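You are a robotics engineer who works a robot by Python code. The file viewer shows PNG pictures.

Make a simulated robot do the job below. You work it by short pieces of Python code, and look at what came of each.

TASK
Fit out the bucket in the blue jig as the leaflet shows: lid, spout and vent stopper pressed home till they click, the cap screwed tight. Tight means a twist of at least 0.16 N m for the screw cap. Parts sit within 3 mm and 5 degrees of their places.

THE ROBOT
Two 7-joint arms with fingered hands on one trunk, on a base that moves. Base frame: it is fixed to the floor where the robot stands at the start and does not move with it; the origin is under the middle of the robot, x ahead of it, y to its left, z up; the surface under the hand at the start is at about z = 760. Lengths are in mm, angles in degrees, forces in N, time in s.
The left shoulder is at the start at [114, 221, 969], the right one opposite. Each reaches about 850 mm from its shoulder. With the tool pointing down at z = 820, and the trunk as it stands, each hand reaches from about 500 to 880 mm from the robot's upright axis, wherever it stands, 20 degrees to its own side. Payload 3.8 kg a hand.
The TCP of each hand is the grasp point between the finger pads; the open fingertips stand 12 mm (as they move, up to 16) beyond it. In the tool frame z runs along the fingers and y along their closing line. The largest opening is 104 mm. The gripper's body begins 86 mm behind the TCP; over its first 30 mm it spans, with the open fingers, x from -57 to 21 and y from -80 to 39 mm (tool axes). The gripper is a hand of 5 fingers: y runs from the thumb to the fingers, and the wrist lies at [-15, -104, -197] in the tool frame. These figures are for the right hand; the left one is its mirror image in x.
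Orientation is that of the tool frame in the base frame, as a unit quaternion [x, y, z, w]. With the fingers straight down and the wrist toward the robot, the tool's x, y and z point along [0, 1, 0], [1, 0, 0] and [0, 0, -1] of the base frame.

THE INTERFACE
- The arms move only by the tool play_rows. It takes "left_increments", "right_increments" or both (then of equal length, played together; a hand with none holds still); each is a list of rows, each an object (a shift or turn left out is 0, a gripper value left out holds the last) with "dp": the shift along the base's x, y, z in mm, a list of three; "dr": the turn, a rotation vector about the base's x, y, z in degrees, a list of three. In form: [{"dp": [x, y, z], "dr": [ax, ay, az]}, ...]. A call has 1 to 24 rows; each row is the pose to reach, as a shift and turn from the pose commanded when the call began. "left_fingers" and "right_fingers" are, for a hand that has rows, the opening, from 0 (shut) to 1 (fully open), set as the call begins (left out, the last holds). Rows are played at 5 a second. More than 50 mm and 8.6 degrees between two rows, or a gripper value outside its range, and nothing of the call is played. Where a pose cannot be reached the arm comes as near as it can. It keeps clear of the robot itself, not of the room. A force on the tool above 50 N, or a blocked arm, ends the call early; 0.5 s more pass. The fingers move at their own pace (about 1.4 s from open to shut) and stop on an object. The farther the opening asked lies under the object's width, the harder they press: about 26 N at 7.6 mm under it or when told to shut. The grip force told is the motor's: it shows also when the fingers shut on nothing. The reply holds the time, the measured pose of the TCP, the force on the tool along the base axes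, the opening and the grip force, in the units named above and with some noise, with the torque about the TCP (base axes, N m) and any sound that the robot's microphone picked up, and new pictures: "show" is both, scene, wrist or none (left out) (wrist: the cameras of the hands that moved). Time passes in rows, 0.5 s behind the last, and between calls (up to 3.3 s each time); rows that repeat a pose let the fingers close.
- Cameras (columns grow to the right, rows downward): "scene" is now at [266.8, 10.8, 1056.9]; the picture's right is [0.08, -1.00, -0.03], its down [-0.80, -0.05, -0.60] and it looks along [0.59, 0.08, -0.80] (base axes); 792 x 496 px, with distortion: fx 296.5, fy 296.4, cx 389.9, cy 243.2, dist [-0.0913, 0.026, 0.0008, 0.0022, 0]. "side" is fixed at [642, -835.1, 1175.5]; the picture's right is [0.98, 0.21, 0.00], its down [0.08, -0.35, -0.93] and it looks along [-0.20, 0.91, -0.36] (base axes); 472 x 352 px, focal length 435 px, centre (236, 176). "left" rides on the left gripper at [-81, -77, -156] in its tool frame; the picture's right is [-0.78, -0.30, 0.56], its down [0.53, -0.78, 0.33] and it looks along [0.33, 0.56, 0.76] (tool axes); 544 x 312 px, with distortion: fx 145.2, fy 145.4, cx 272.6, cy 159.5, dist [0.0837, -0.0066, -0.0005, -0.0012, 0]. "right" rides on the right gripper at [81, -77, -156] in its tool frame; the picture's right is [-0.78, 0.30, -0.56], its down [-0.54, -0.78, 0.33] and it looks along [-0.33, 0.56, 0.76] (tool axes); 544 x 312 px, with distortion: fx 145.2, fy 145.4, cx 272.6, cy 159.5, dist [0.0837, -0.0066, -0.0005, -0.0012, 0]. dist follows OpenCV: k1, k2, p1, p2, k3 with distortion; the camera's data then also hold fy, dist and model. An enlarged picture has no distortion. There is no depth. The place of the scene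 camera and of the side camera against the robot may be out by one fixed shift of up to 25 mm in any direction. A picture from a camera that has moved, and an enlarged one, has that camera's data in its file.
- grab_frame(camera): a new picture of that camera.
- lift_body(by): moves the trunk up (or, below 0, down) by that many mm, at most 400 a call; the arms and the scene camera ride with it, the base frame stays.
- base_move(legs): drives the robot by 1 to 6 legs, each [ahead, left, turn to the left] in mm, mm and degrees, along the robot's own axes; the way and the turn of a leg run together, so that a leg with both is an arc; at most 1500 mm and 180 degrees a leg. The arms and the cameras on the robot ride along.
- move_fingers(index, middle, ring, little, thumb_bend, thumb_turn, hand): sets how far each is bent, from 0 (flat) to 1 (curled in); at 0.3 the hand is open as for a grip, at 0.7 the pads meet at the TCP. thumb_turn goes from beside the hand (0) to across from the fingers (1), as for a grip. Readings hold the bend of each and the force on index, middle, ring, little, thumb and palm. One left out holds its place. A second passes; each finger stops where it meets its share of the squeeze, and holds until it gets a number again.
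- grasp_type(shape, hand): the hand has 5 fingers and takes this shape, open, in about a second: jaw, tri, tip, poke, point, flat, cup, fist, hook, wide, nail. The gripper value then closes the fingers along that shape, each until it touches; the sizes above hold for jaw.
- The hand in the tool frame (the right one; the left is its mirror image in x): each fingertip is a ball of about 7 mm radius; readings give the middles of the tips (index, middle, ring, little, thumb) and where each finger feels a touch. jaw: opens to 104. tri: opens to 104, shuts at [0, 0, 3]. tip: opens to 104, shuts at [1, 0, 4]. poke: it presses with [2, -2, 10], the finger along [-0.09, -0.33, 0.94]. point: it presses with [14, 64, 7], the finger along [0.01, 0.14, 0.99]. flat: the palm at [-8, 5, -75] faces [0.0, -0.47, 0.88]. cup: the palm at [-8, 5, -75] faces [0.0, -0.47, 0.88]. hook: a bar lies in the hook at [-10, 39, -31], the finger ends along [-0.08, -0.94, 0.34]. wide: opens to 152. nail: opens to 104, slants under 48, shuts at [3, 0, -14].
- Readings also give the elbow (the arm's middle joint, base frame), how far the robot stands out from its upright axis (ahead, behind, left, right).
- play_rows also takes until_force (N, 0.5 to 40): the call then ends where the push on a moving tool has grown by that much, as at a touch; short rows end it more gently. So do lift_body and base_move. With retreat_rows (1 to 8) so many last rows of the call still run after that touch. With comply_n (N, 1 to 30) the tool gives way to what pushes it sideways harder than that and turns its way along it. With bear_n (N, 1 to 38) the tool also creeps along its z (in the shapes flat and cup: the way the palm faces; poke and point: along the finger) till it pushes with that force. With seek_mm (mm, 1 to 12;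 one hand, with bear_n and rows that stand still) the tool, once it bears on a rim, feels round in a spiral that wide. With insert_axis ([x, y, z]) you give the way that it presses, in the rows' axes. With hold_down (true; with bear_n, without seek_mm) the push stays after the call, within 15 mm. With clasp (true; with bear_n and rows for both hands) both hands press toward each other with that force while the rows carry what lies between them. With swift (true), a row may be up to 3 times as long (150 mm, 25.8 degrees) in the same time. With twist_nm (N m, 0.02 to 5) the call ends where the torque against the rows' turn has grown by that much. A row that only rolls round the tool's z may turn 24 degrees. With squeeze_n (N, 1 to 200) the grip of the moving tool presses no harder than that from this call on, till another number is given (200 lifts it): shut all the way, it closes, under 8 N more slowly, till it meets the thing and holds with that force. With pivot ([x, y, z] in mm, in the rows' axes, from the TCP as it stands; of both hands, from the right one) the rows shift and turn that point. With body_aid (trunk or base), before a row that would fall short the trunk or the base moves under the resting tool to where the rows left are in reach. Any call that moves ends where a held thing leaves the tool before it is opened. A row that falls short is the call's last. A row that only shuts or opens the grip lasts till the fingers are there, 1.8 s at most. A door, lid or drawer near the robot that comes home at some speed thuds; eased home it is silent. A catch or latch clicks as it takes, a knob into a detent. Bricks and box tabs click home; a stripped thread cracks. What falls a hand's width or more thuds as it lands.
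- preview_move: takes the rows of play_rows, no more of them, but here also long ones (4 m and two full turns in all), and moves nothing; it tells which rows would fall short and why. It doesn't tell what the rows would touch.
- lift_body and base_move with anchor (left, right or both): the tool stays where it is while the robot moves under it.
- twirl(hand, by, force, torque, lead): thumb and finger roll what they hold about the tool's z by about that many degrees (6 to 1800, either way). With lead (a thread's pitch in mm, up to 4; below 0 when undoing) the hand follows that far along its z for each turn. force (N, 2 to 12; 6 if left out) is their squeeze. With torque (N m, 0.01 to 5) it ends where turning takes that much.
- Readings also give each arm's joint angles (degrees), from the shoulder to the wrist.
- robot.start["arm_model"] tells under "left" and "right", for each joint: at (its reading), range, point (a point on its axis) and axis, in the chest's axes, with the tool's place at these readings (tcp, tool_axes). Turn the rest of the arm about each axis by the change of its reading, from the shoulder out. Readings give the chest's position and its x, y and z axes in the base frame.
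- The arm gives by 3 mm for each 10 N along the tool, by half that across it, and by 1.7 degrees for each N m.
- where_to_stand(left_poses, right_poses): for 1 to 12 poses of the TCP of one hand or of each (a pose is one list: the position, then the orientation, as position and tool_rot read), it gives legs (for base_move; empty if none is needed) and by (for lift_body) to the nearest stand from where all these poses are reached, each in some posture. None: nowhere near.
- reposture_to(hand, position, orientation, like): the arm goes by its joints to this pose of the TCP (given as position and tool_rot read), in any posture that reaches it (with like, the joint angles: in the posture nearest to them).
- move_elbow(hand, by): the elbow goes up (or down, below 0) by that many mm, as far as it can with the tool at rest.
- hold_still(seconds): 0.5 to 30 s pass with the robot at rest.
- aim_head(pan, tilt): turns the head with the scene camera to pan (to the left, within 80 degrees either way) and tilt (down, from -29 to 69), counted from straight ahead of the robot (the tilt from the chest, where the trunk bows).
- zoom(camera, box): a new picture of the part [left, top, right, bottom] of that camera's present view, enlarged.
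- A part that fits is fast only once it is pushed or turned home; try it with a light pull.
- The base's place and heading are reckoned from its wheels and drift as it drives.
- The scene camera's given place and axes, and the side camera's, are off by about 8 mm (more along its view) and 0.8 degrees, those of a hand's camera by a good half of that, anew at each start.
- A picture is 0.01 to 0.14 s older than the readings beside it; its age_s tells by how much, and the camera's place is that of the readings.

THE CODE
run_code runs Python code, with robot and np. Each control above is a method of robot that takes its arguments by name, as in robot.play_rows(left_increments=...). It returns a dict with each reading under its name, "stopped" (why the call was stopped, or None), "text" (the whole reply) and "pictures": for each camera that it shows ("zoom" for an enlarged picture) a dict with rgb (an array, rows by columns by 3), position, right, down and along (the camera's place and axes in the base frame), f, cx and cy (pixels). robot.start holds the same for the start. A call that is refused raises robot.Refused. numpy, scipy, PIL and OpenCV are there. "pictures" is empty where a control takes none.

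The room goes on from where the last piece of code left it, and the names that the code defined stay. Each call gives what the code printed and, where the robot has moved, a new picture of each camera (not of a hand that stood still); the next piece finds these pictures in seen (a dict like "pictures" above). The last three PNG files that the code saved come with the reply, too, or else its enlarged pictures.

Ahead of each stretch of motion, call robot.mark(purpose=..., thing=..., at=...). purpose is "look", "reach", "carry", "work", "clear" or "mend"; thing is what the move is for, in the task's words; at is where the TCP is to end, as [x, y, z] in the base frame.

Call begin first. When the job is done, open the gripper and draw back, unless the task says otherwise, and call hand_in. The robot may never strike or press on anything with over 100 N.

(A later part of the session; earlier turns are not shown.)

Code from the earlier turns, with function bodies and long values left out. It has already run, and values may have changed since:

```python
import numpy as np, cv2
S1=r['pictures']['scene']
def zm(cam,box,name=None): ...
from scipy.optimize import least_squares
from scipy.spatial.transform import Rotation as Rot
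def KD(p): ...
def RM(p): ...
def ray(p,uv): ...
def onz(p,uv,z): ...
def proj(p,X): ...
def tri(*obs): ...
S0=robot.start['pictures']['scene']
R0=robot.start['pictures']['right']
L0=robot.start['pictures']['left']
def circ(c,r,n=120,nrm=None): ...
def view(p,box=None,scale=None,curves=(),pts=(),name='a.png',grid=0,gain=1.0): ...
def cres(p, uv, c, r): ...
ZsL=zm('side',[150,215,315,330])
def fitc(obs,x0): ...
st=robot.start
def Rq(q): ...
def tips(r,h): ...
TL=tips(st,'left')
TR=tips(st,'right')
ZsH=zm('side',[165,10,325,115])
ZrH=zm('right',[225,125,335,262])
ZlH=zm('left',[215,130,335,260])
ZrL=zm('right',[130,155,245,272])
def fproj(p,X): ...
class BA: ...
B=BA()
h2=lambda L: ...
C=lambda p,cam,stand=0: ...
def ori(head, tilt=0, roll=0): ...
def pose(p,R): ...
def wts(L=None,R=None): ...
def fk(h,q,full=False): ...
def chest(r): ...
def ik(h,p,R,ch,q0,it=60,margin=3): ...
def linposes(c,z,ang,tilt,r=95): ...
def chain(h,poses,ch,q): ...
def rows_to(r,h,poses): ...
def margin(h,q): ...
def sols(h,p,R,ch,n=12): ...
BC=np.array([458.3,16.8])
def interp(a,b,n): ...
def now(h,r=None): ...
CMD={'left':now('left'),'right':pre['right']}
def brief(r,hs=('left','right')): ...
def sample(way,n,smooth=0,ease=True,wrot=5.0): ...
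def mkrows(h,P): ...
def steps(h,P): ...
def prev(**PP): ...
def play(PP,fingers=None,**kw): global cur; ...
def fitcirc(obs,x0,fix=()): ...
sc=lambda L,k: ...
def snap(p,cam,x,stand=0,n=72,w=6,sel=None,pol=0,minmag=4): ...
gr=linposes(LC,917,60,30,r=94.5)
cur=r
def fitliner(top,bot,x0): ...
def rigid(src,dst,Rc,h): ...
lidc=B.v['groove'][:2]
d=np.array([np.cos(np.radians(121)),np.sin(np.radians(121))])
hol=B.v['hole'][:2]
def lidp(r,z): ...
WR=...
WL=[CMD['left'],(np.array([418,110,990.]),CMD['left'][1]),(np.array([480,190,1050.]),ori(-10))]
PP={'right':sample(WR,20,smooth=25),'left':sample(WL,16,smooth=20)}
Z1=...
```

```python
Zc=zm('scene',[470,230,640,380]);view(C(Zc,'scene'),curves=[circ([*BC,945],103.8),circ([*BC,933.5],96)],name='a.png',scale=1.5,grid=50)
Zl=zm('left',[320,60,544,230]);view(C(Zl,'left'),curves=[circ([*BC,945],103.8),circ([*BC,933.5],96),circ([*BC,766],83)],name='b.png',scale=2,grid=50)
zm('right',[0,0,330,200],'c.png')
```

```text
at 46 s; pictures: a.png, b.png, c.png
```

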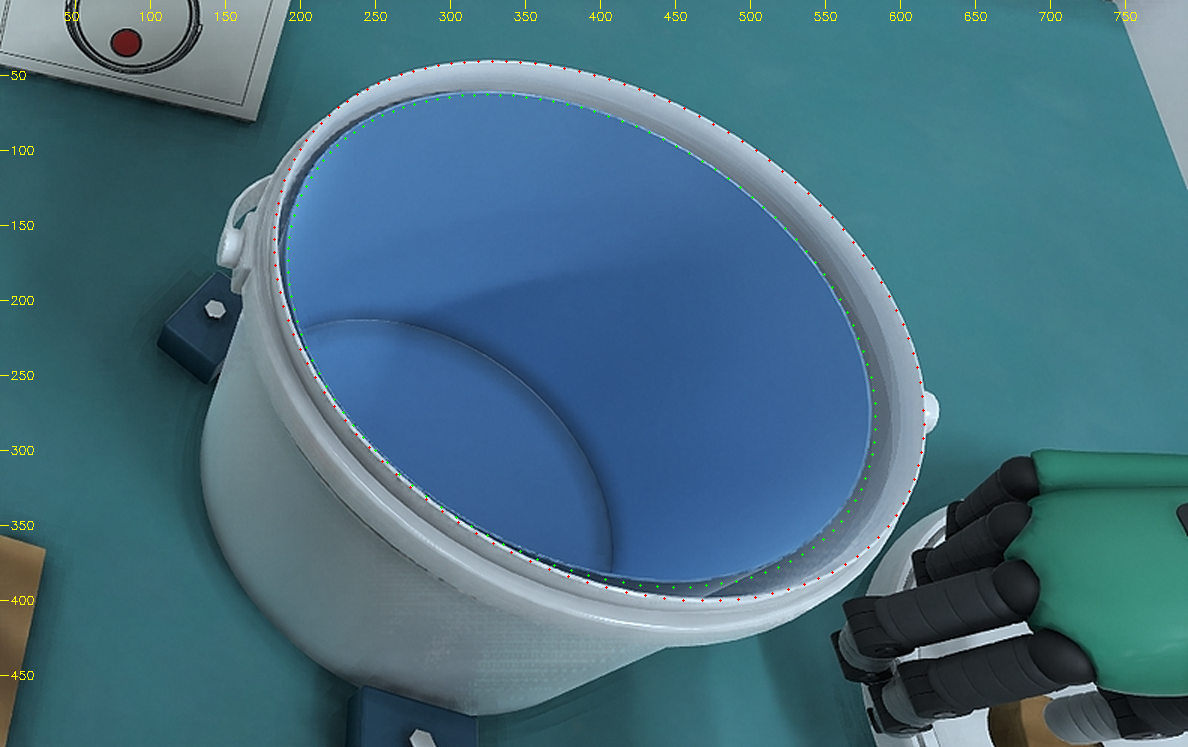

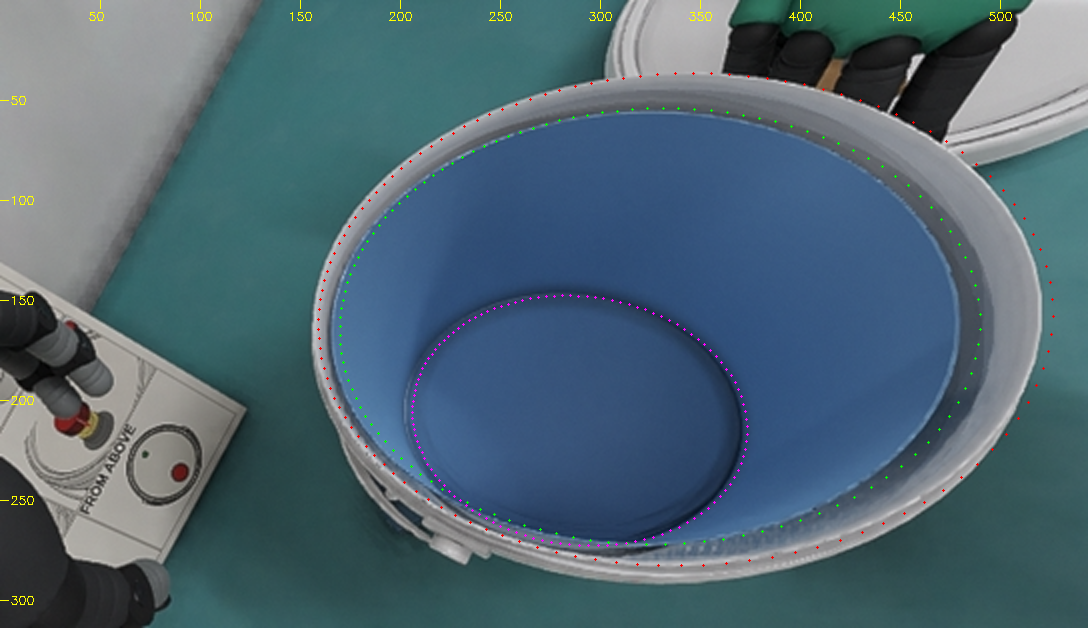

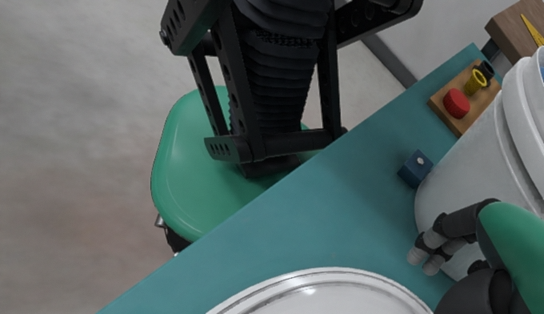

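```python
def blue_edge(p,cam,x,w=14,sel=None,n=90):
    q=C(p,cam);P=circ(x[:3],x[3],n);U=fproj(q,P);T=np.roll(U,-1,0)-np.roll(U,1,0);N=np.c_[T[:,1],-T[:,0]];N/=np.linalg.norm(N,axis=1)[:,None];N*=np.sign(((U-U.mean(0))*N).sum(1))[:,None]
    im=p['rgb'].astype(np.float32);bl=cv2.GaussianBlur(im[...,2]-im[...,0],(0,0),.7);s=np.arange(-w,w,.25);out=[]
    for i in range(n):
        if sel is not None and not sel(P[i]): continue
        L=U[i]+s[:,None]*N[i];v=cv2.remap(bl,L[:,0].astype(np.float32)[None],L[:,1].astype(np.float32)[None],cv2.INTER_LINEAR)[0]
        g=v[:-4]-v[4:];k=g.argmax()
        if g[k]>5: out.append(L[k+2])
    return np.array(out)
e1=blue_edge(Zc,'scene',[*BC,933.5,96],sel=lambda P:P[0]>400 or P[1]<-30);e2=blue_edge(Zl,'left',[*BC,933.5,96],sel=lambda P:P[1]<85)
r1=sc([(495,59),(700,114),(850,232),(926,420),(880,537),(700,600),(520,552),(345,420),(275,245),(330,112)],1.5)
r2=sc([(680,74),(500,102),(360,217),(313,330),(370,470),(680,568),(900,510),(1042,310),(985,176)],2)
for nm,p,c,e,rr in(('scene',Zc,'scene',e1,r1),('left',Zl,'left',e2,r2)):
    a,ea=fitcirc([(p,c,0,rr)],[*BC,945,103.8],fix=(3,));b,eb=fitcirc([(p,c,0,e)],[*BC,933,95.9],fix=(3,))
    print(nm,a,b,b-a,np.std(ea).round(2),np.std(eb).round(2))
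    b,eb=fitcirc([(p,c,0,e)],[*BC,a[2]-11.5,95.9],fix=(2,));print('   fixed z',b,b-a,np.std(eb).round(2))
```

```text
scene [458.1  16.8 946.5 103.8] [458.5  18.5 934.3  95.9] [  0.4   1.7 -12.2  -7.9] 0.62 0.23
   fixed z [458.   18.6 935.   95.8] [ -0.1   1.8 -11.5  -8. ] 0.23
left [459.2  19.7 947.5 103.8] [460.4  20.7 934.9  95.9] [  1.2   1.  -12.6  -7.9] 2.21 0.26
   fixed z [460.1  21.1 936.   95.5] [  0.9   1.4 -11.5  -8.3] 0.26
at 46 s; pictures: none, as the robot has not moved
```

```python
def tcp_from_cam(p,h):
    # tool pose from a hand camera's data
    p0=st['pictures'][h];R0=Rq(st[h+'_tool_rot']).as_matrix()
    Mc=RM(p0)@R0; off=R0.T@(p0['position']-np.array(st[h+'_position']))
    Rt=RM(p).T@Mc
    return p['position']-Rt@off,Rot.from_matrix(Rt)
Zr=zm('right',[190,110,340,260]);pt_,Rt_=tcp_from_cam(Zr,'right');print(CMD['right'][0],pt_,np.degrees((Rt_*CMD['right'][1].inv()).as_rotvec()))
Z1=zm('side',[165,185,290,290])
tp=pt_+Rt_.apply(np.array(cur['right_fingertips']))
view(C(Zr,'right'),[170,80,330,290],curves=[circ([*hol,799.3],20.2),circ([*lidc,804],104.6)],pts=list(tp),name='a.png',scale=4,grid=20)
view(C(Z1,'side'),[130,60,290,250],curves=[circ([*hol,799.3],20.2),circ([*lidc,804],104.6)],pts=list(tp),name='b.png',scale=4,grid=20)
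```

```text
[ 476.9 -170.7  828. ] [ 479.4 -169.8  830.3] [-0.   0.2 -0.1]
at 46 s; pictures: a.png, b.png
```

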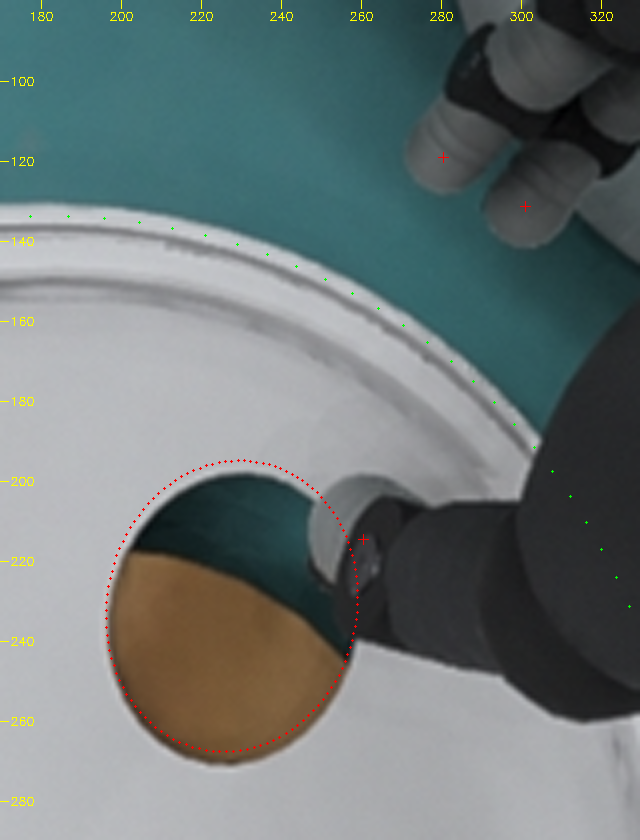

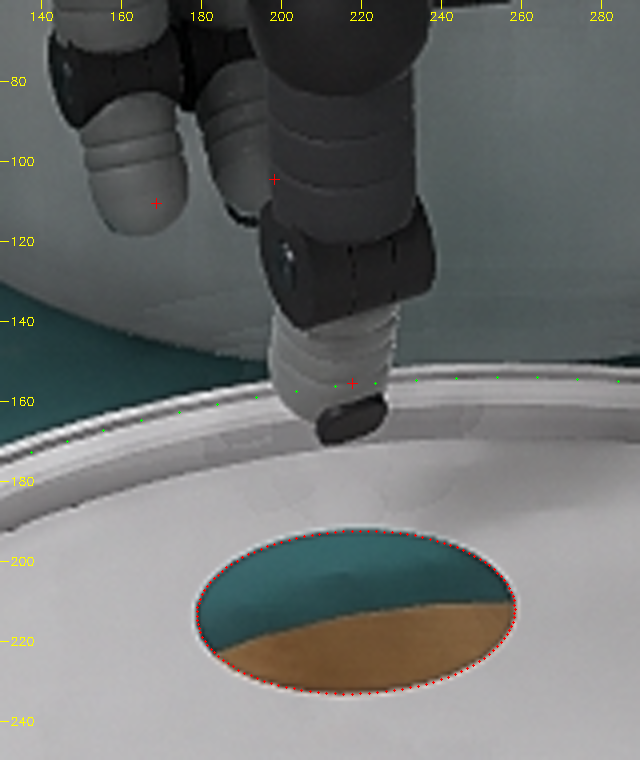

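```python
def camoff(p,r,h):
    R=Rq(r[h+'_tool_rot']);return R.inv().apply(p['position']-np.array(r[h+'_position'])),np.round(RM(p)@R.as_matrix(),3).tolist()
for h in('left','right'):
    print(h,camoff(st['pictures'][h],st,h))
    for i in range(3):
        g=robot.grab_frame(camera=h);p=g['pictures'][h];print('   ',p['position'],camoff(p,cur,h),g.get(h+'_position'))
print(g['text'][:300])
```

```text
left (array([ -84.2,  -78.3, -154.6]), [[-0.775, -0.296, 0.558], [0.536, -0.776, 0.332], [0.335, 0.556, 0.761]])
    [ 386.8  123.5 1208.5] (array([ -80.5,  -77. , -156.8]), [[-0.777, -0.295, 0.555], [0.533, -0.777, 0.333], [0.334, 0.555, 0.762]]) None
    [ 386.8  123.5 1208.5] (array([ -80.5,  -77. , -156.8]), [[-0.777, -0.295, 0.555], [0.533, -0.777, 0.333], [0.334, 0.555, 0.762]]) None
    [ 386.8  123.5 1208.5] (array([ -80.5,  -77. , -156.8]), [[-0.777, -0.295, 0.555], [0.533, -0.777, 0.333], [0.334, 0.555, 0.762]]) None
right (array([  82.3,  -75.3, -157.3]), [[-0.777, 0.297, -0.555], [-0.534, -0.777, 0.332], [-0.333, 0.555, 0.763]])
    [ 447.9 -276.6  987.7] (array([  80.4,  -76.5, -157.2]), [[-0.777, 0.297, -0.555], [-0.534, -0.779, 0.33], [-0.334, 0.553, 0.763]]) None
    [ 447.9 -276.6  987.7] (array([  80.4,  -76.5, -157.2]), [[-0.777, 0.297, -0.555], [-0.534, -0.779, 0.33], [-0.334, 0.553, 0.763]]) None
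    [ 447.9 -276.6  987.7] (array([  80.4,  -76.5, -157.2]), [[-0.777, 0.297, -0.555], [-0.534, -0.779, 0.33], [-0.334, 0.553, 0.763]]) None
taken
at 46 s; pictures: none, as the robot has not moved
```

```python
MC={h:RM(st['pictures'][h])@Rq(st[h+'_tool_rot']).as_matrix() for h in('left','right')}
OFF={'left':np.array([-81,-77,-156.]),'right':np.array([81,-77,-156.])}
def tcp_from_cam(p,h):
    Rt=RM(p).T@MC[h];return p['position']-Rt@OFF[h],Rot.from_matrix(Rt)
def ctips(p,h,r):
    a,R=tcp_from_cam(p,h);return a+R.apply(np.array(r[h+'_fingertips']))
B.obs=[o for o in B.obs if o[7]!='tip']
TLc=ctips(L0,'left',st);TRc=ctips(R0,'right',st);print(TLc[4]-TL[4],TRc[4]-TR[4])
for X,uv in [(TRc[4],(51.5,252.6)),(TRc[2],(307.5,270)),(TRc[3],(299.6,226)),(TLc[0],(404.8,146))]: B.pt(ZsH,'side',X,uv,3,tag='tip')
for X,uv in zip(TLc,[(480.5,60.5),(465.7,65.5),(450.8,63.7),(433.7,47.5),(410.3,82.3)]): B.pt(S1,'scene',X,uv,2,tag='tip')
for X,uv in zip(TRc[[0,1,2,4]],[(265.8,60),(286,75),(308.3,85.8),(203.5,263.3)]): B.pt(ZrH,'right',X,uv,2.,tag='tip')
for X,uv in zip(TLc[[0,1,2,4]],h2([(493,117),(452,146),(409,167),(612,521)])): B.pt(ZlH,'left',X,uv,2.,tag='tip')
tp=ctips(Zr,'right',cur)
for X,uv in zip(tp[[0,1,4]],[(280.3,118.3),(301,131),(261,213)]): B.pt(Zr,'right',X,uv,1.5,tag='tip')
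for X,uv in zip(tp[[0,4]],[(164,106),(212.5,152)]): B.pt(Z1,'side',X,uv,2,tag='tip')
B.ci(Zr,'right','hole',[(231,198),(196.7,236),(225,271),(256,245),(205,213)],.7,tag='hole2')
B.ci(Zr,'right','groove',[(180,136.5),(240,144.5),(280,171)],1,tag='groove2')
B.ci(Zc,'scene','rim',r1,1.,tag='rim2');B.ci(Zl,'left','rim',r2,1.5,tag='rim2')
B.solve()
print(tp)
```

```text
[-1.3 -3.2 -1.4] [1.7 1.3 1.3]
scene [-0.41, -0.44, -3.54, 0.37, -0.06, -0.01] +- [1.3, 1.7, 1.6, 0.1, 0.1, 0.1]
side [-1.01, -6.67, -2.8, -0.11, 0.18, 0.6] +- [1.8, 2.7, 2.1, 0.1, 0.1, 0.1]
left [1.7, -3.37, -5.63, -0.1, 0.08, 0.27] +- [1.0, 1.0, 1.0, 0.2, 0.2, 0.1]
right [3.67, 0.97, 4.32, -0.01, -0.31, -0.18] +- [0.7, 0.7, 0.9, 0.1, 0.2, 0.1]
shift [16.29, 2.69, -2.46] +- [1.0, 1.4, 2.3]
bolt1 [356.25, -28.14, 786.57] +- [0.7, 0.9, 1.1]
bolt2 [547.76, -50.35, 786.58] +- [0.8, 1.5, 1.3]
bolt3 [472.79, 126.0, 786.62] +- [5.3, 1.6, 6.6]
vent [561.18, -308.81, 799.45] +- [0.5, 0.7, 0.7]
hole [497.97, -204.39, 799.24, 20.02] +- [0.3, 0.4, 0.6, 0.1]
groove [526.03, -250.81, 804.18, 104.59] +- [0.5, 0.7, 0.8, 0.3]
leafc [599.27, 167.57, 766.88] +- [2.5, 1.3, 3.9]
leaft [736.91, 225.68, 1023.76] +- [2.3, 1.4, 1.3]
trayc [332.15, 125.34, 772.11] +- [0.9, 1.1, 2.3]
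trayd [249.72, 91.37, 773.42] +- [0.8, 1.1, 1.4]
tabc [424.96, -407.96, 761.01] +- [0.9, 1.1, 1.7]
rim [458.86, 16.16, 945.0, 103.68] +- [0.5, 0.6, 0.6, 0.2]
lin [769.23, -4.2, 929.48, 95.7] +- [0.9, 0.7, 0.7, 0.3]
linb [770.32, -3.44, 762.88, 83.77] +- [1.5, 1.4, 1.9, 1.5]
  res left rim2 [ 0.5 -2.8  3.5 -0.5 -4.9 -1.6  0.2  1.1 -1. ]
cost 42.25595751245292
[[ 454.6 -148.   827. ]
 [ 468.9 -139.1  827.7]
 [ 502.1 -161.3  886.8]
 [ 513.1 -157.6  894. ]
 [ 493.3 -195.3  828.3]]
at 46 s; pictures: none, as the robot has not moved
```

```python
BC=B.v['rim'][:2].copy()
CMD['right']=(tcp_from_cam(Zr,'right')[0],CMD['right'][1])
p,R=CMD['right'];d3=np.r_[d,0]
P=[(p+d3*a+[0,0,b],R) for a,b in[(0,-7),(0,-15),(.5,-21),(2,-24.5),(4.5,-27),(6.5,-30),(8,-33)]]
r=play({'right':P})
if not r['stopped'] and np.linalg.norm(r['right_force'])<5:
    r=play({'right':[CMD['right']]},{'right':0},squeeze_n=20)
print(r['right_fingertips'])
Z1=zm('side',[150,195,315,330],'a.png');Zr=zm('right',[190,110,340,260],'b.png')
```

```text
t 48.1 stopped: None
right [470.5, -163.7, 798.0] head 121.0 z [-0.004, 0.001, -1.0] F [1.3, -0.2, 0.0] T [-0.04, 0.03, 0.0] w 45.0 g 0.0 ff [0.1, 0.0, 0.0, 0.1, 0.1, 0.1] q [52.9, 25.9, -64.1, 48.6, 95.8, -82.5, -109.6]
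  > right joints allow a turn about the tool's z of: [280.0, -40.0]
t 49.6 stopped: None
right [470.3, -163.5, 798.0] head 121.0 z [-0.005, 0.003, -1.0] F [0.5, 1.2, 0.2] T [0.04, 0.04, 0.02] w 24.3 g 19.6 ff [4.9, 4.3, 0.0, 0.0, 17.5, 0.0] q [52.8, 25.9, -64.1, 48.6, 95.9, -82.6, -109.7]
  > left_mean force: [0.06, 0.02, -0.04]
  > right_mean force: [0.12, -0.23, -0.14]
  > right_touch: [[6.2, 10.4, -1.7], [-7.8, 9.8, -2.5], -, -, [0.7, -15.1, -23.3]]
  > right joints allow a turn about the tool's z of: [280.0, -40.0]
[[8.3, 15.0, 2.4], [-9.5, 13.9, 1.3], [-24.9, -6.9, -60.4], [-36.4, -6.7, -66.1], [1.0, -8.3, -1.3]]
at 50 s; pictures: scene, right, side, a.png, b.png
```

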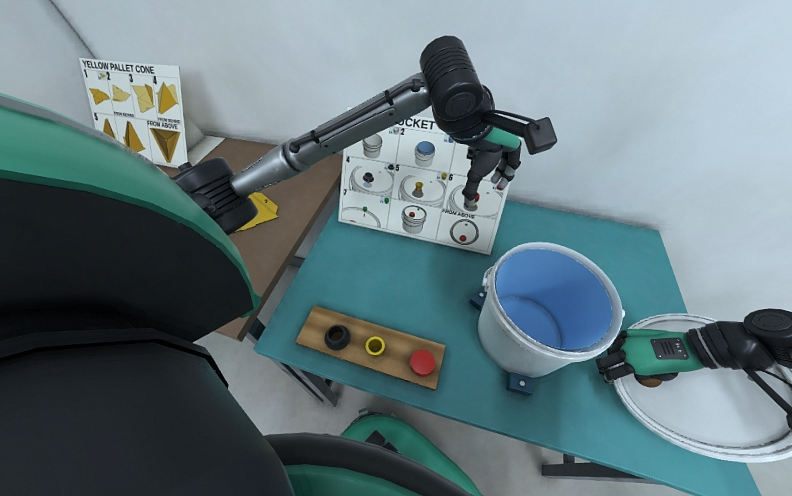

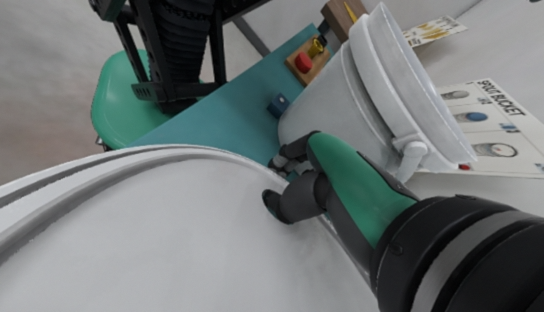

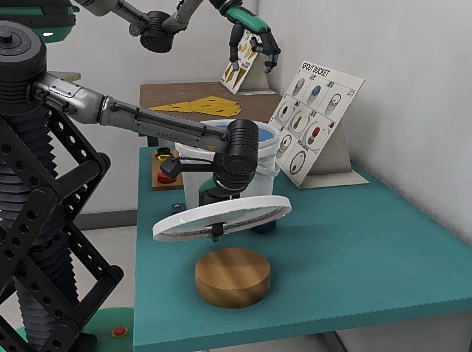

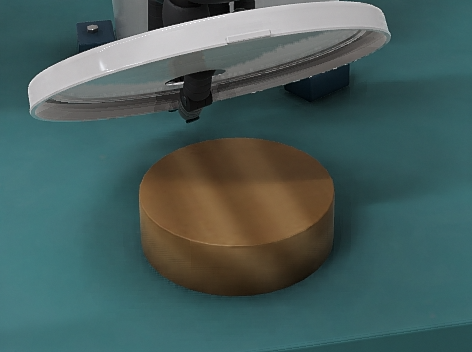

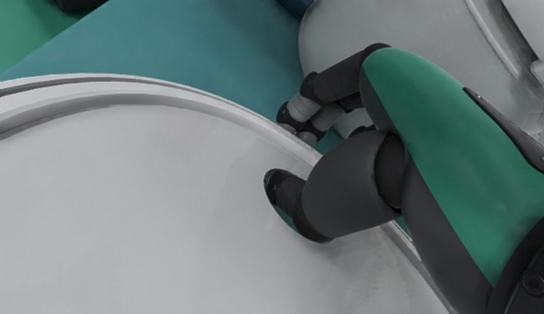

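```python
view(Z1,name='a.png',scale=2.3,grid=50)
Zc=zm('scene',[590,290,792,480]);view(Zc,name='b.png',scale=1.4,grid=50)
Z2=zm('side',[185,195,255,255],'c.png')
```

```text
at 50 s; pictures: a.png, b.png, c.png
```

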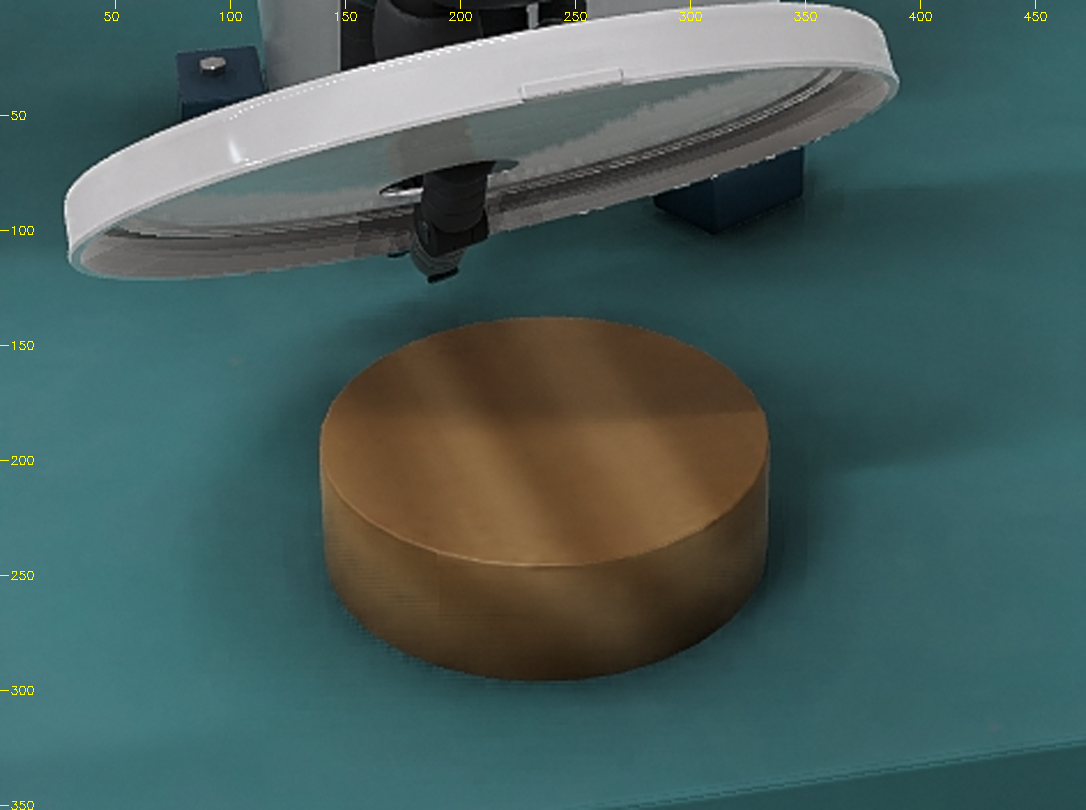

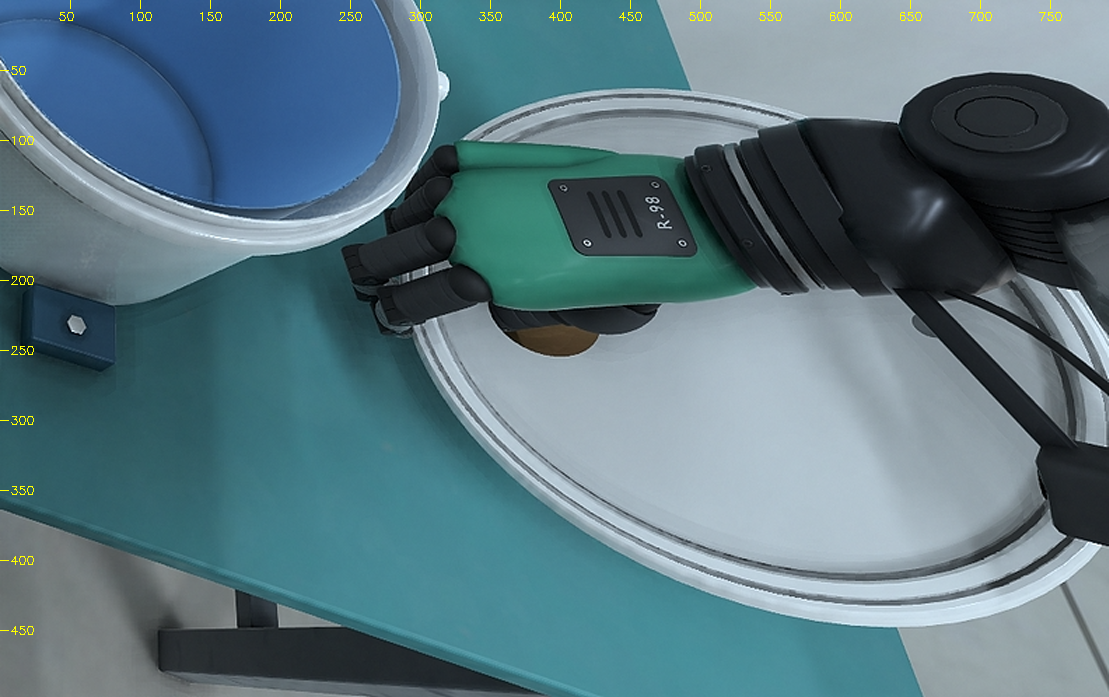

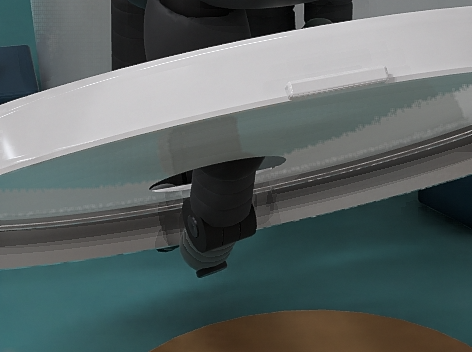

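```python
def fitlid(obs,x0):
    """x: groove centre, normal xy. obs: (pic,cam,stand,(dz,r),uv)"""
    def f(x):
        n=np.array([x[3],x[4],1.]);n/=np.linalg.norm(n)
        return np.concatenate([B.one(('c',p,c,s,np.r_[x[:3]+n*dz,r,n],np.array(uv,float).reshape(-1,2),1,''),B.v) for p,c,s,(dz,r),uv in obs])
    s=least_squares(f,x0,jac='3-point',x_scale=[1,1,1,.01,.01],loss='soft_l1');n=np.array([s.x[3],s.x[4],1.]);return s.x[:3],n/np.linalg.norm(n),s.fun
c,n,e=fitlid([(Z1,'side',0,(-17.5,109.6),sc([(69,258),(150,279),(400,251),(700,183),(898,82),(820,67),(400,122),(200,177)],2.3)),
 (Zc,'scene',0,(0,104.6),sc([(640,96),(500,123),(420,320),(520,455),(700,567),(880,602),(1040,565)],1.4))],[515,-245,860,-.3,.55])
print(c,np.round(n,3).tolist(),np.degrees(np.arccos(n[2])),e)
pt_,Rt_=tcp_from_cam(Zr,'right');ct=Rt_.inv().apply(c-pt_);nt=Rt_.inv().apply(n);print('tool',pt_,ct,np.round(nt,3).tolist())
rad=np.array([0,1,0])-nt[1]*nt;rad/=np.linalg.norm(rad)
for i in(0,1,4):
    v=np.array(cur['right_fingertips'][i])-ct;print(i,'r',(v@rad).round(1),'h',(v@nt).round(1))
for v in([6.2,10.4,-1.7],[-7.8,9.8,-2.5],[.7,-15.1,-23.3]):
    v=np.array(v)-ct;print('touch r',(v@rad).round(1),'h',(v@nt).round(1))
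```

```text
[ 502.6 -226.7  875. ] [-0.309, 0.523, 0.794] 37.4390251919713 [ 0.4  1.1 -0.4 -0.1  2.6 -0.7  0.1  0.7  1.  -1.6 -0.6  2.9 -0.3 -0.4 -0. ]
tool [ 473.1 -163.8  798.1] [  7.3 -68.7 -77.3] [-0.002, 0.612, -0.791]
0 r 115.0 h -11.8
1 r 113.4 h -11.5
4 r 94.3 h -23.1
touch r 108.8 h -11.3
touch r 107.8 h -11.0
touch r 75.4 h -9.9
at 50 s; pictures: none, as the robot has not moved
```

```python
robot.mark(purpose="mend", thing="lid", at=[float(v) for v in CMD['right'][0]])
r=play({'right':[CMD['right']]},{'right':25/104});print(r['right_fingertips'],r['right_bend'])
Z1=zm('side',[150,175,315,330],'a.png')
```

```text
t 50.7 stopped: None
right [470.4, -163.7, 798.0] head 121.0 z [-0.005, 0.003, -1.0] F [0.4, -0.3, -1.2] T [0.07, 0.01, -0.02] w 24.5 g 0.1 ff [0.8, 0.7, 0.0, 0.0, 1.8, 0.0] q [52.8, 25.9, -64.1, 48.6, 95.9, -82.6, -109.7]
  > left_mean force: [-0.13, 0.02, 0.29]
  > right_mean force: [-0.11, 0.18, -0.65]
  > right_touch: [[7.5, 10.0, -1.4], [-7.6, 9.7, -2.1], -, -, [0.9, -15.8, -24.3]]
  > right joints allow a turn about the tool's z of: [280.0, -40.0]
[[8.0, 15.0, 2.5], [-8.3, 14.9, 0.7], [-24.9, -6.9, -60.4], [-36.6, -7.1, -67.0], [0.4, -8.9, -1.5]] [0.65, 0.66, 0.98, 1.0, 0.61, 1.0]
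at 51 s; pictures: scene, side, a.png
```

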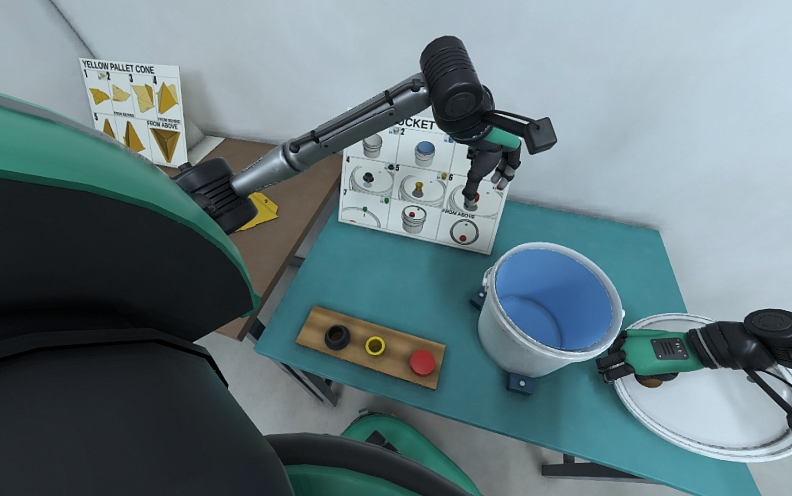

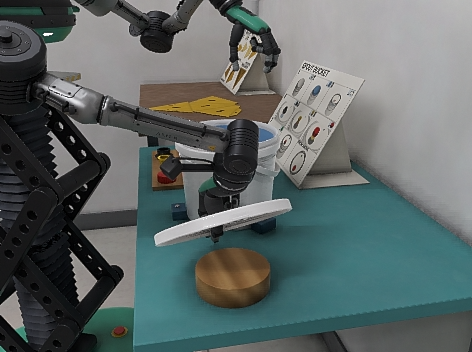

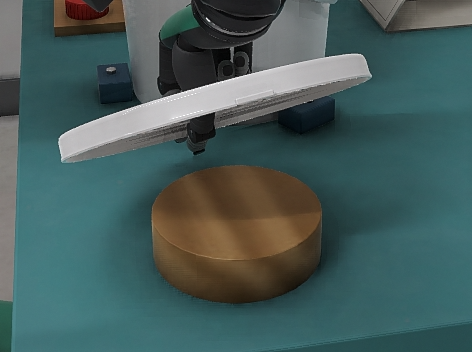

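```python
for w in (29,33):
    r=play({'right':[CMD['right']]},{'right':w/104});print(r['right_fingertips'],r['right_bend'])
Z1=zm('side',[150,175,315,330],'a.png')
```

```text
t 51.6 stopped: None
right [470.4, -163.6, 798.0] head 121.0 z [-0.004, 0.001, -1.0] F [-0.3, -1.3, -0.2] T [0.06, -0.03, -0.02] w 26.0 g 0.1 ff [0.5, 0.0, 0.3, 0.1, 0.5, 0.1] q [52.9, 25.9, -64.1, 48.6, 95.9, -82.5, -109.6]
  > left_mean force: [0.21, -0.07, 0.37]
  > right_mean force: [-0.09, -0.09, -0.37]
  > right_touch: [[7.9, 21.7, -15.8], -, -, -, [1.2, -14.6, -18.8]]
  > right joints allow a turn about the tool's z of: [280.0, -40.0]
[[7.2, 16.9, 1.6], [-8.1, 16.5, 1.6], [-24.9, -6.9, -60.4], [-36.6, -7.1, -67.0], [0.9, -10.4, -2.0]] [0.64, 0.65, 0.98, 1.0, 0.61, 1.0]
t 52.4 stopped: None
right [470.4, -163.8, 798.0] head 121.0 z [-0.004, 0.001, -1.0] F [0.4, 0.0, 0.1] T [-0.02, 0.02, 0.0] w 29.7 g 0.1 ff [0.1, 0.1, 0.0, 0.0, 0.1, 0.0] q [52.9, 25.9, -64.1, 48.7, 95.9, -82.5, -109.6]
  > left_mean force: [-0.14, 0.02, 0.47]
  > right_mean force: [0.18, 0.02, -0.39]
  > right joints allow a turn about the tool's z of: [280.0, -40.0]
[[8.1, 18.3, 2.3], [-8.7, 17.7, 1.4], [-24.9, -6.9, -60.4], [-36.6, -7.1, -67.0], [1.1, -12.2, -0.9]] [0.63, 0.64, 0.98, 1.0, 0.59, 1.0]
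at 52 s; pictures: scene, right, side, a.png
```

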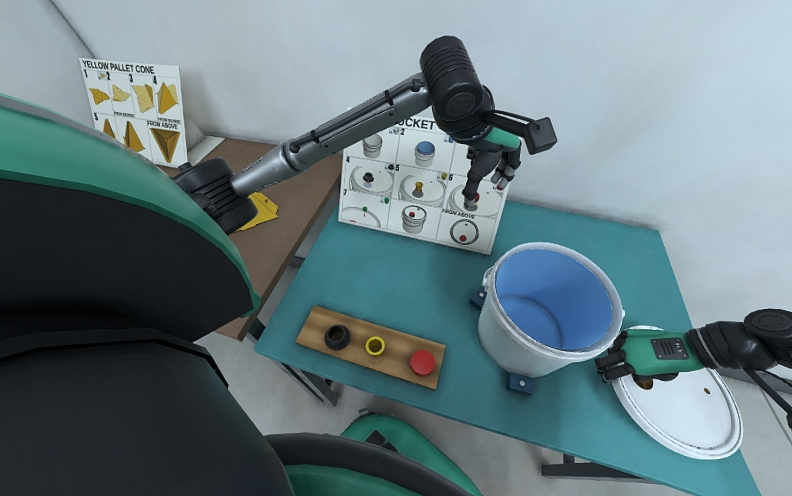

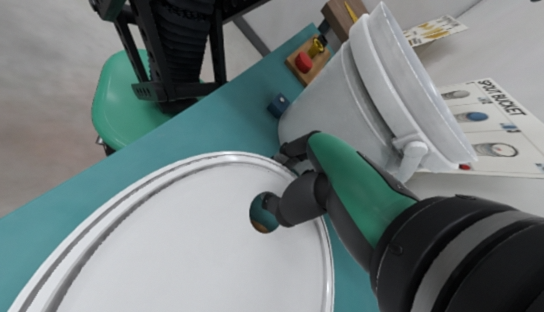

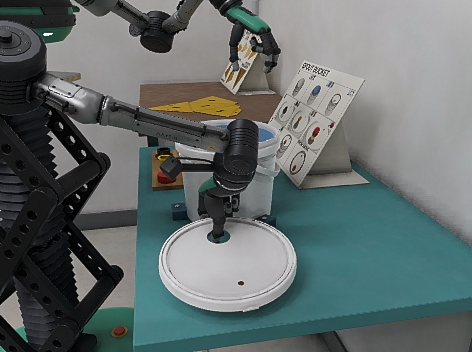

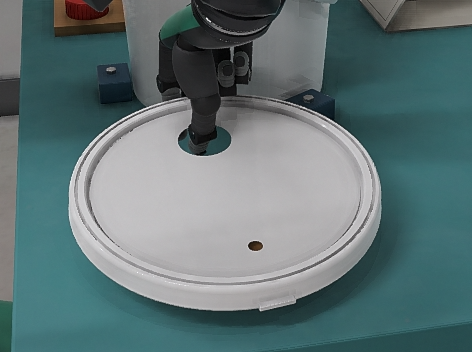

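```python
r=play({'right':[CMD['right']]},{'right':47/104});print(r['right_fingertips'],r['right_bend'])
Z1=zm('side',[150,195,315,330]);view(Z1,name='a.png',scale=2,grid=50)
Zr=zm('right',[190,110,340,260]);view(Zr,name='b.png',scale=2,grid=50)
```

```text
t 53.5 stopped: None
right [470.4, -163.6, 798.1] head 121.0 z [-0.004, 0.001, -1.0] F [0.4, -0.2, -0.5] T [0.02, 0.0, 0.01] w 46.3 g 0.1 ff [0.0, 0.0, 0.0, 0.0, 0.0, 0.0] q [52.9, 25.9, -64.1, 48.7, 95.9, -82.5, -109.6]
  > left_mean force: [-0.09, 0.17, 0.06]
  > right_mean force: [-0.1, -0.06, -0.12]
  > right joints allow a turn about the tool's z of: [280.0, -40.0]
[[9.0, 30.4, 4.1], [-9.4, 29.9, 4.1], [-24.9, -6.9, -55.4], [-36.0, -8.8, -62.4], [-0.2, -30.7, 3.0]] [0.52, 0.52, 0.95, 0.97, 0.52, 1.0]
at 54 s; pictures: scene, right, side, a.png, b.png
```

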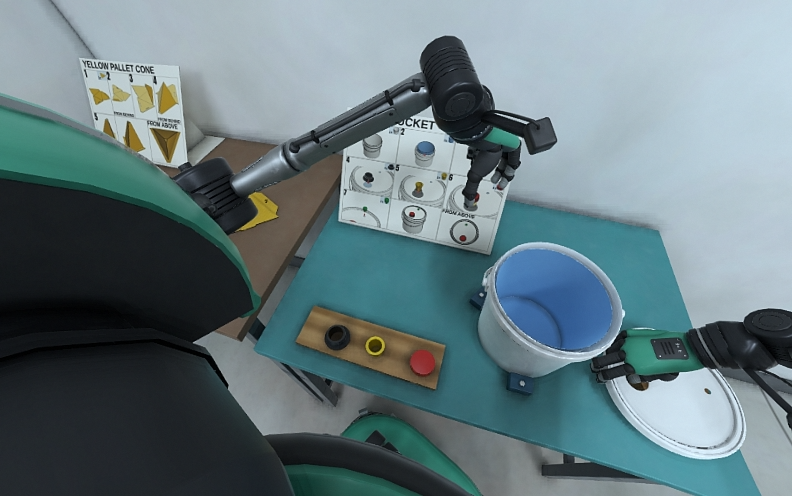

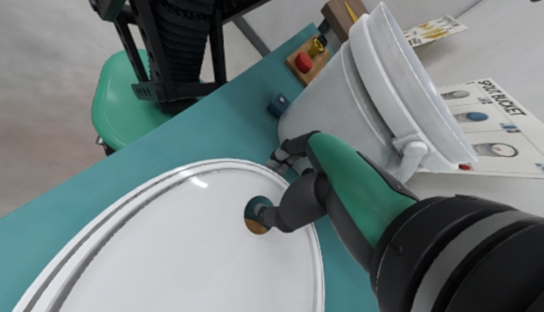

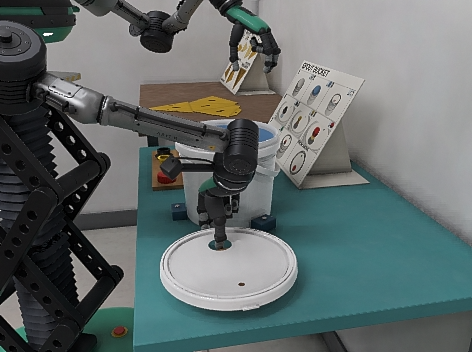

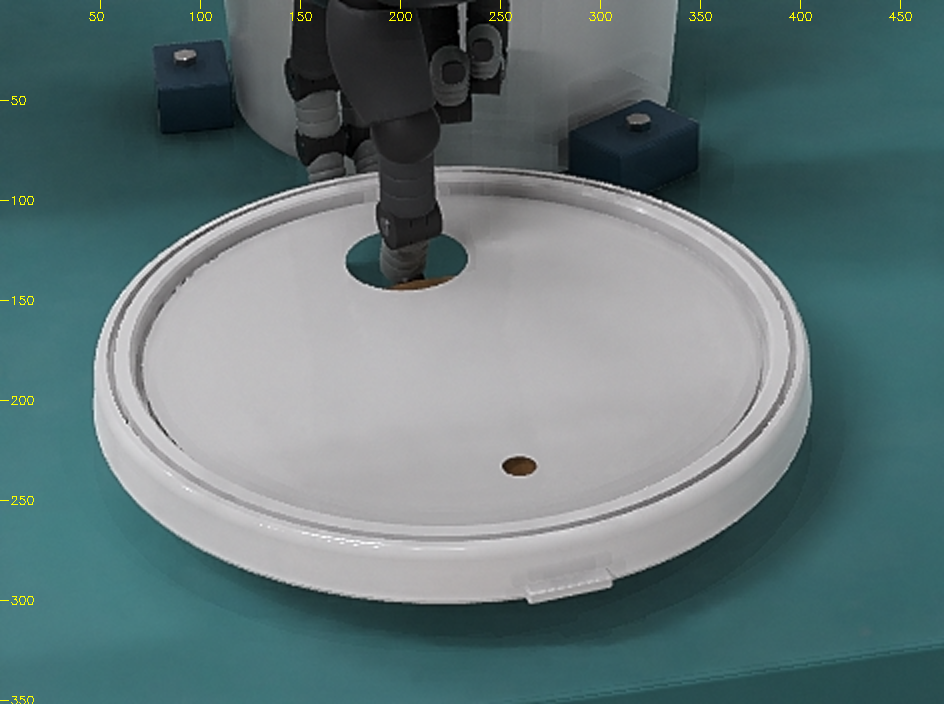

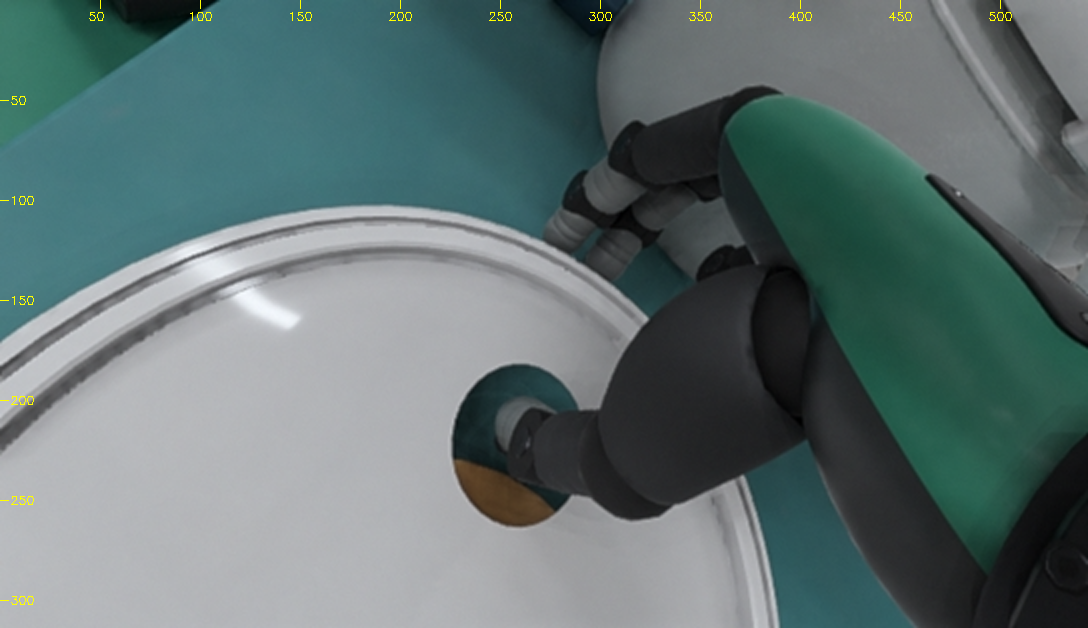

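```python
hx,e=fitcirc([(Zr,'right',0,h2([(520,364),(452,445),(520,526),(470,385),(470,502),(565,387),(552,513)])),(Z1,'side',0,h2([(346,260),(468,258),(405,290),(370,237),(450,238)]))],[490,-190,799,20.1]);print(hx,e)
c,n,e=fitlid([(Z1,'side',0,(0,104.6),h2([(110,350),(470,171),(793,345),(440,540)])),(Zr,'right',0,(0,104.6),h2([(390,216),(200,259),(50,348),(560,260),(760,560)]))],[517,-237,804,0,0]);print(c,np.round(n,3).tolist(),e)
tp=ctips(Zr,'right',cur);print(tp)
dd=(hx[:2]-c[:2]);print(np.linalg.norm(dd),np.degrees(np.arctan2(dd[1],dd[0])));dd/=np.linalg.norm(dd)
for i in(0,1,4): print(i,((tp[i,:2]-c[:2])@dd).round(1),np.cross(dd,tp[i,:2]-c[:2]).round(1),np.linalg.norm(tp[i,:2]-c[:2]).round(1),tp[i,2].round(1))
view(C(Zr,'right'),[215,170,310,275],curves=[circ(hx[:3],hx[3]),circ(hx[:3]-[0,0,3],hx[3])],pts=list(tp),name='a.png',scale=7,grid=20)
```

```text
[ 490.7 -193.9  799.5   20. ] [ 0.5  0.3  0.  -1.2 -0.2  0.6  0.8  0.4 -1.2  0.7 -0.  -0.5]
[ 519.1 -239.6  803.2] [0.036, 0.008, 0.999] [-3.6 -1.2  1.5  0.3 -0.7  0.3  2.7  1.2  0.2]
[[ 449.8 -142.5  794.2]
 [ 465.9 -133.5  794.2]
 [ 498.3 -157.2  853.5]
 [ 508.9 -153.2  860.4]
 [ 489.2 -190.2  795. ]]
53.74216736754473 121.83348666406775
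0 119.0 7.7 119.2 794.2
1 118.2 -10.7 118.7 794.2
4 57.7 -0.6 57.7 795.0
at 54 s; pictures: a.png
```

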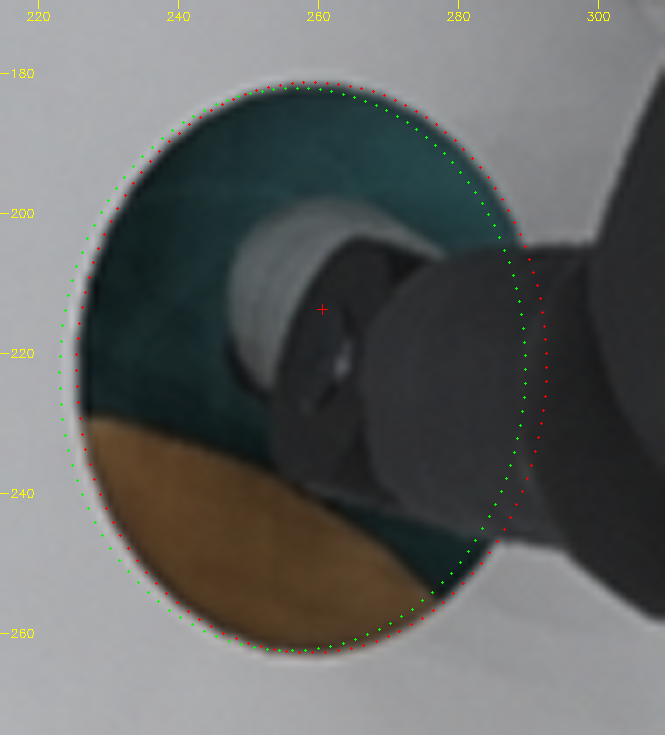

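```python
p,R=CMD['right']
r=play({'right':[(p+d3*3+[0,0,3],R)]})
r=play({'right':[CMD['right']]*2},{'right':30/104},squeeze_n=6);print(r['right_fingertips'],r['right_bend'])
Z1=zm('side',[150,195,315,330]);view(Z1,name='a.png',scale=2,grid=50)
```

```text
t 54.0 stopped: None
right [470.1, -160.7, 801.9] head 121.0 z [-0.002, -0.001, -1.0] F [0.6, 0.8, -0.4] T [0.0, 0.02, -0.01] w 46.3 g 0.1 ff [0.0, 0.1, 0.0, 0.0, 0.1, 0.0] q [52.8, 26.3, -64.1, 50.0, 95.8, -82.5, -108.7]
  > right joints allow a turn about the tool's z of: [280.0, -40.0]
t 55.7 stopped: None
right [470.0, -160.9, 801.6] head 121.0 z [-0.004, 0.001, -1.0] F [0.4, 0.4, -0.3] T [0.03, -0.01, -0.03] w 31.2 g 6.0 ff [2.6, 1.9, 0.0, 0.1, 4.7, 0.1] q [52.7, 26.3, -64.1, 49.9, 95.8, -82.5, -108.7]
  > left_mean force: [0.14, 0.05, 0.07]
  > right_mean force: [-0.22, 0.08, 0.06]
  > right_touch: [[7.4, 16.7, 4.2], [-7.0, 16.4, 3.1], -, -, [0.1, -18.2, 2.6]]
  > right joints allow a turn about the tool's z of: [280.0, -40.0]
[[9.4, 22.2, 3.6], [-8.8, 22.1, 2.2], [-25.2, -5.9, -63.4], [-36.1, -7.4, -69.4], [-0.1, -22.4, 2.6]] [0.59, 0.59, 1.0, 1.0, 0.58, 1.0]
at 56 s; pictures: scene, right, side, a.png
```

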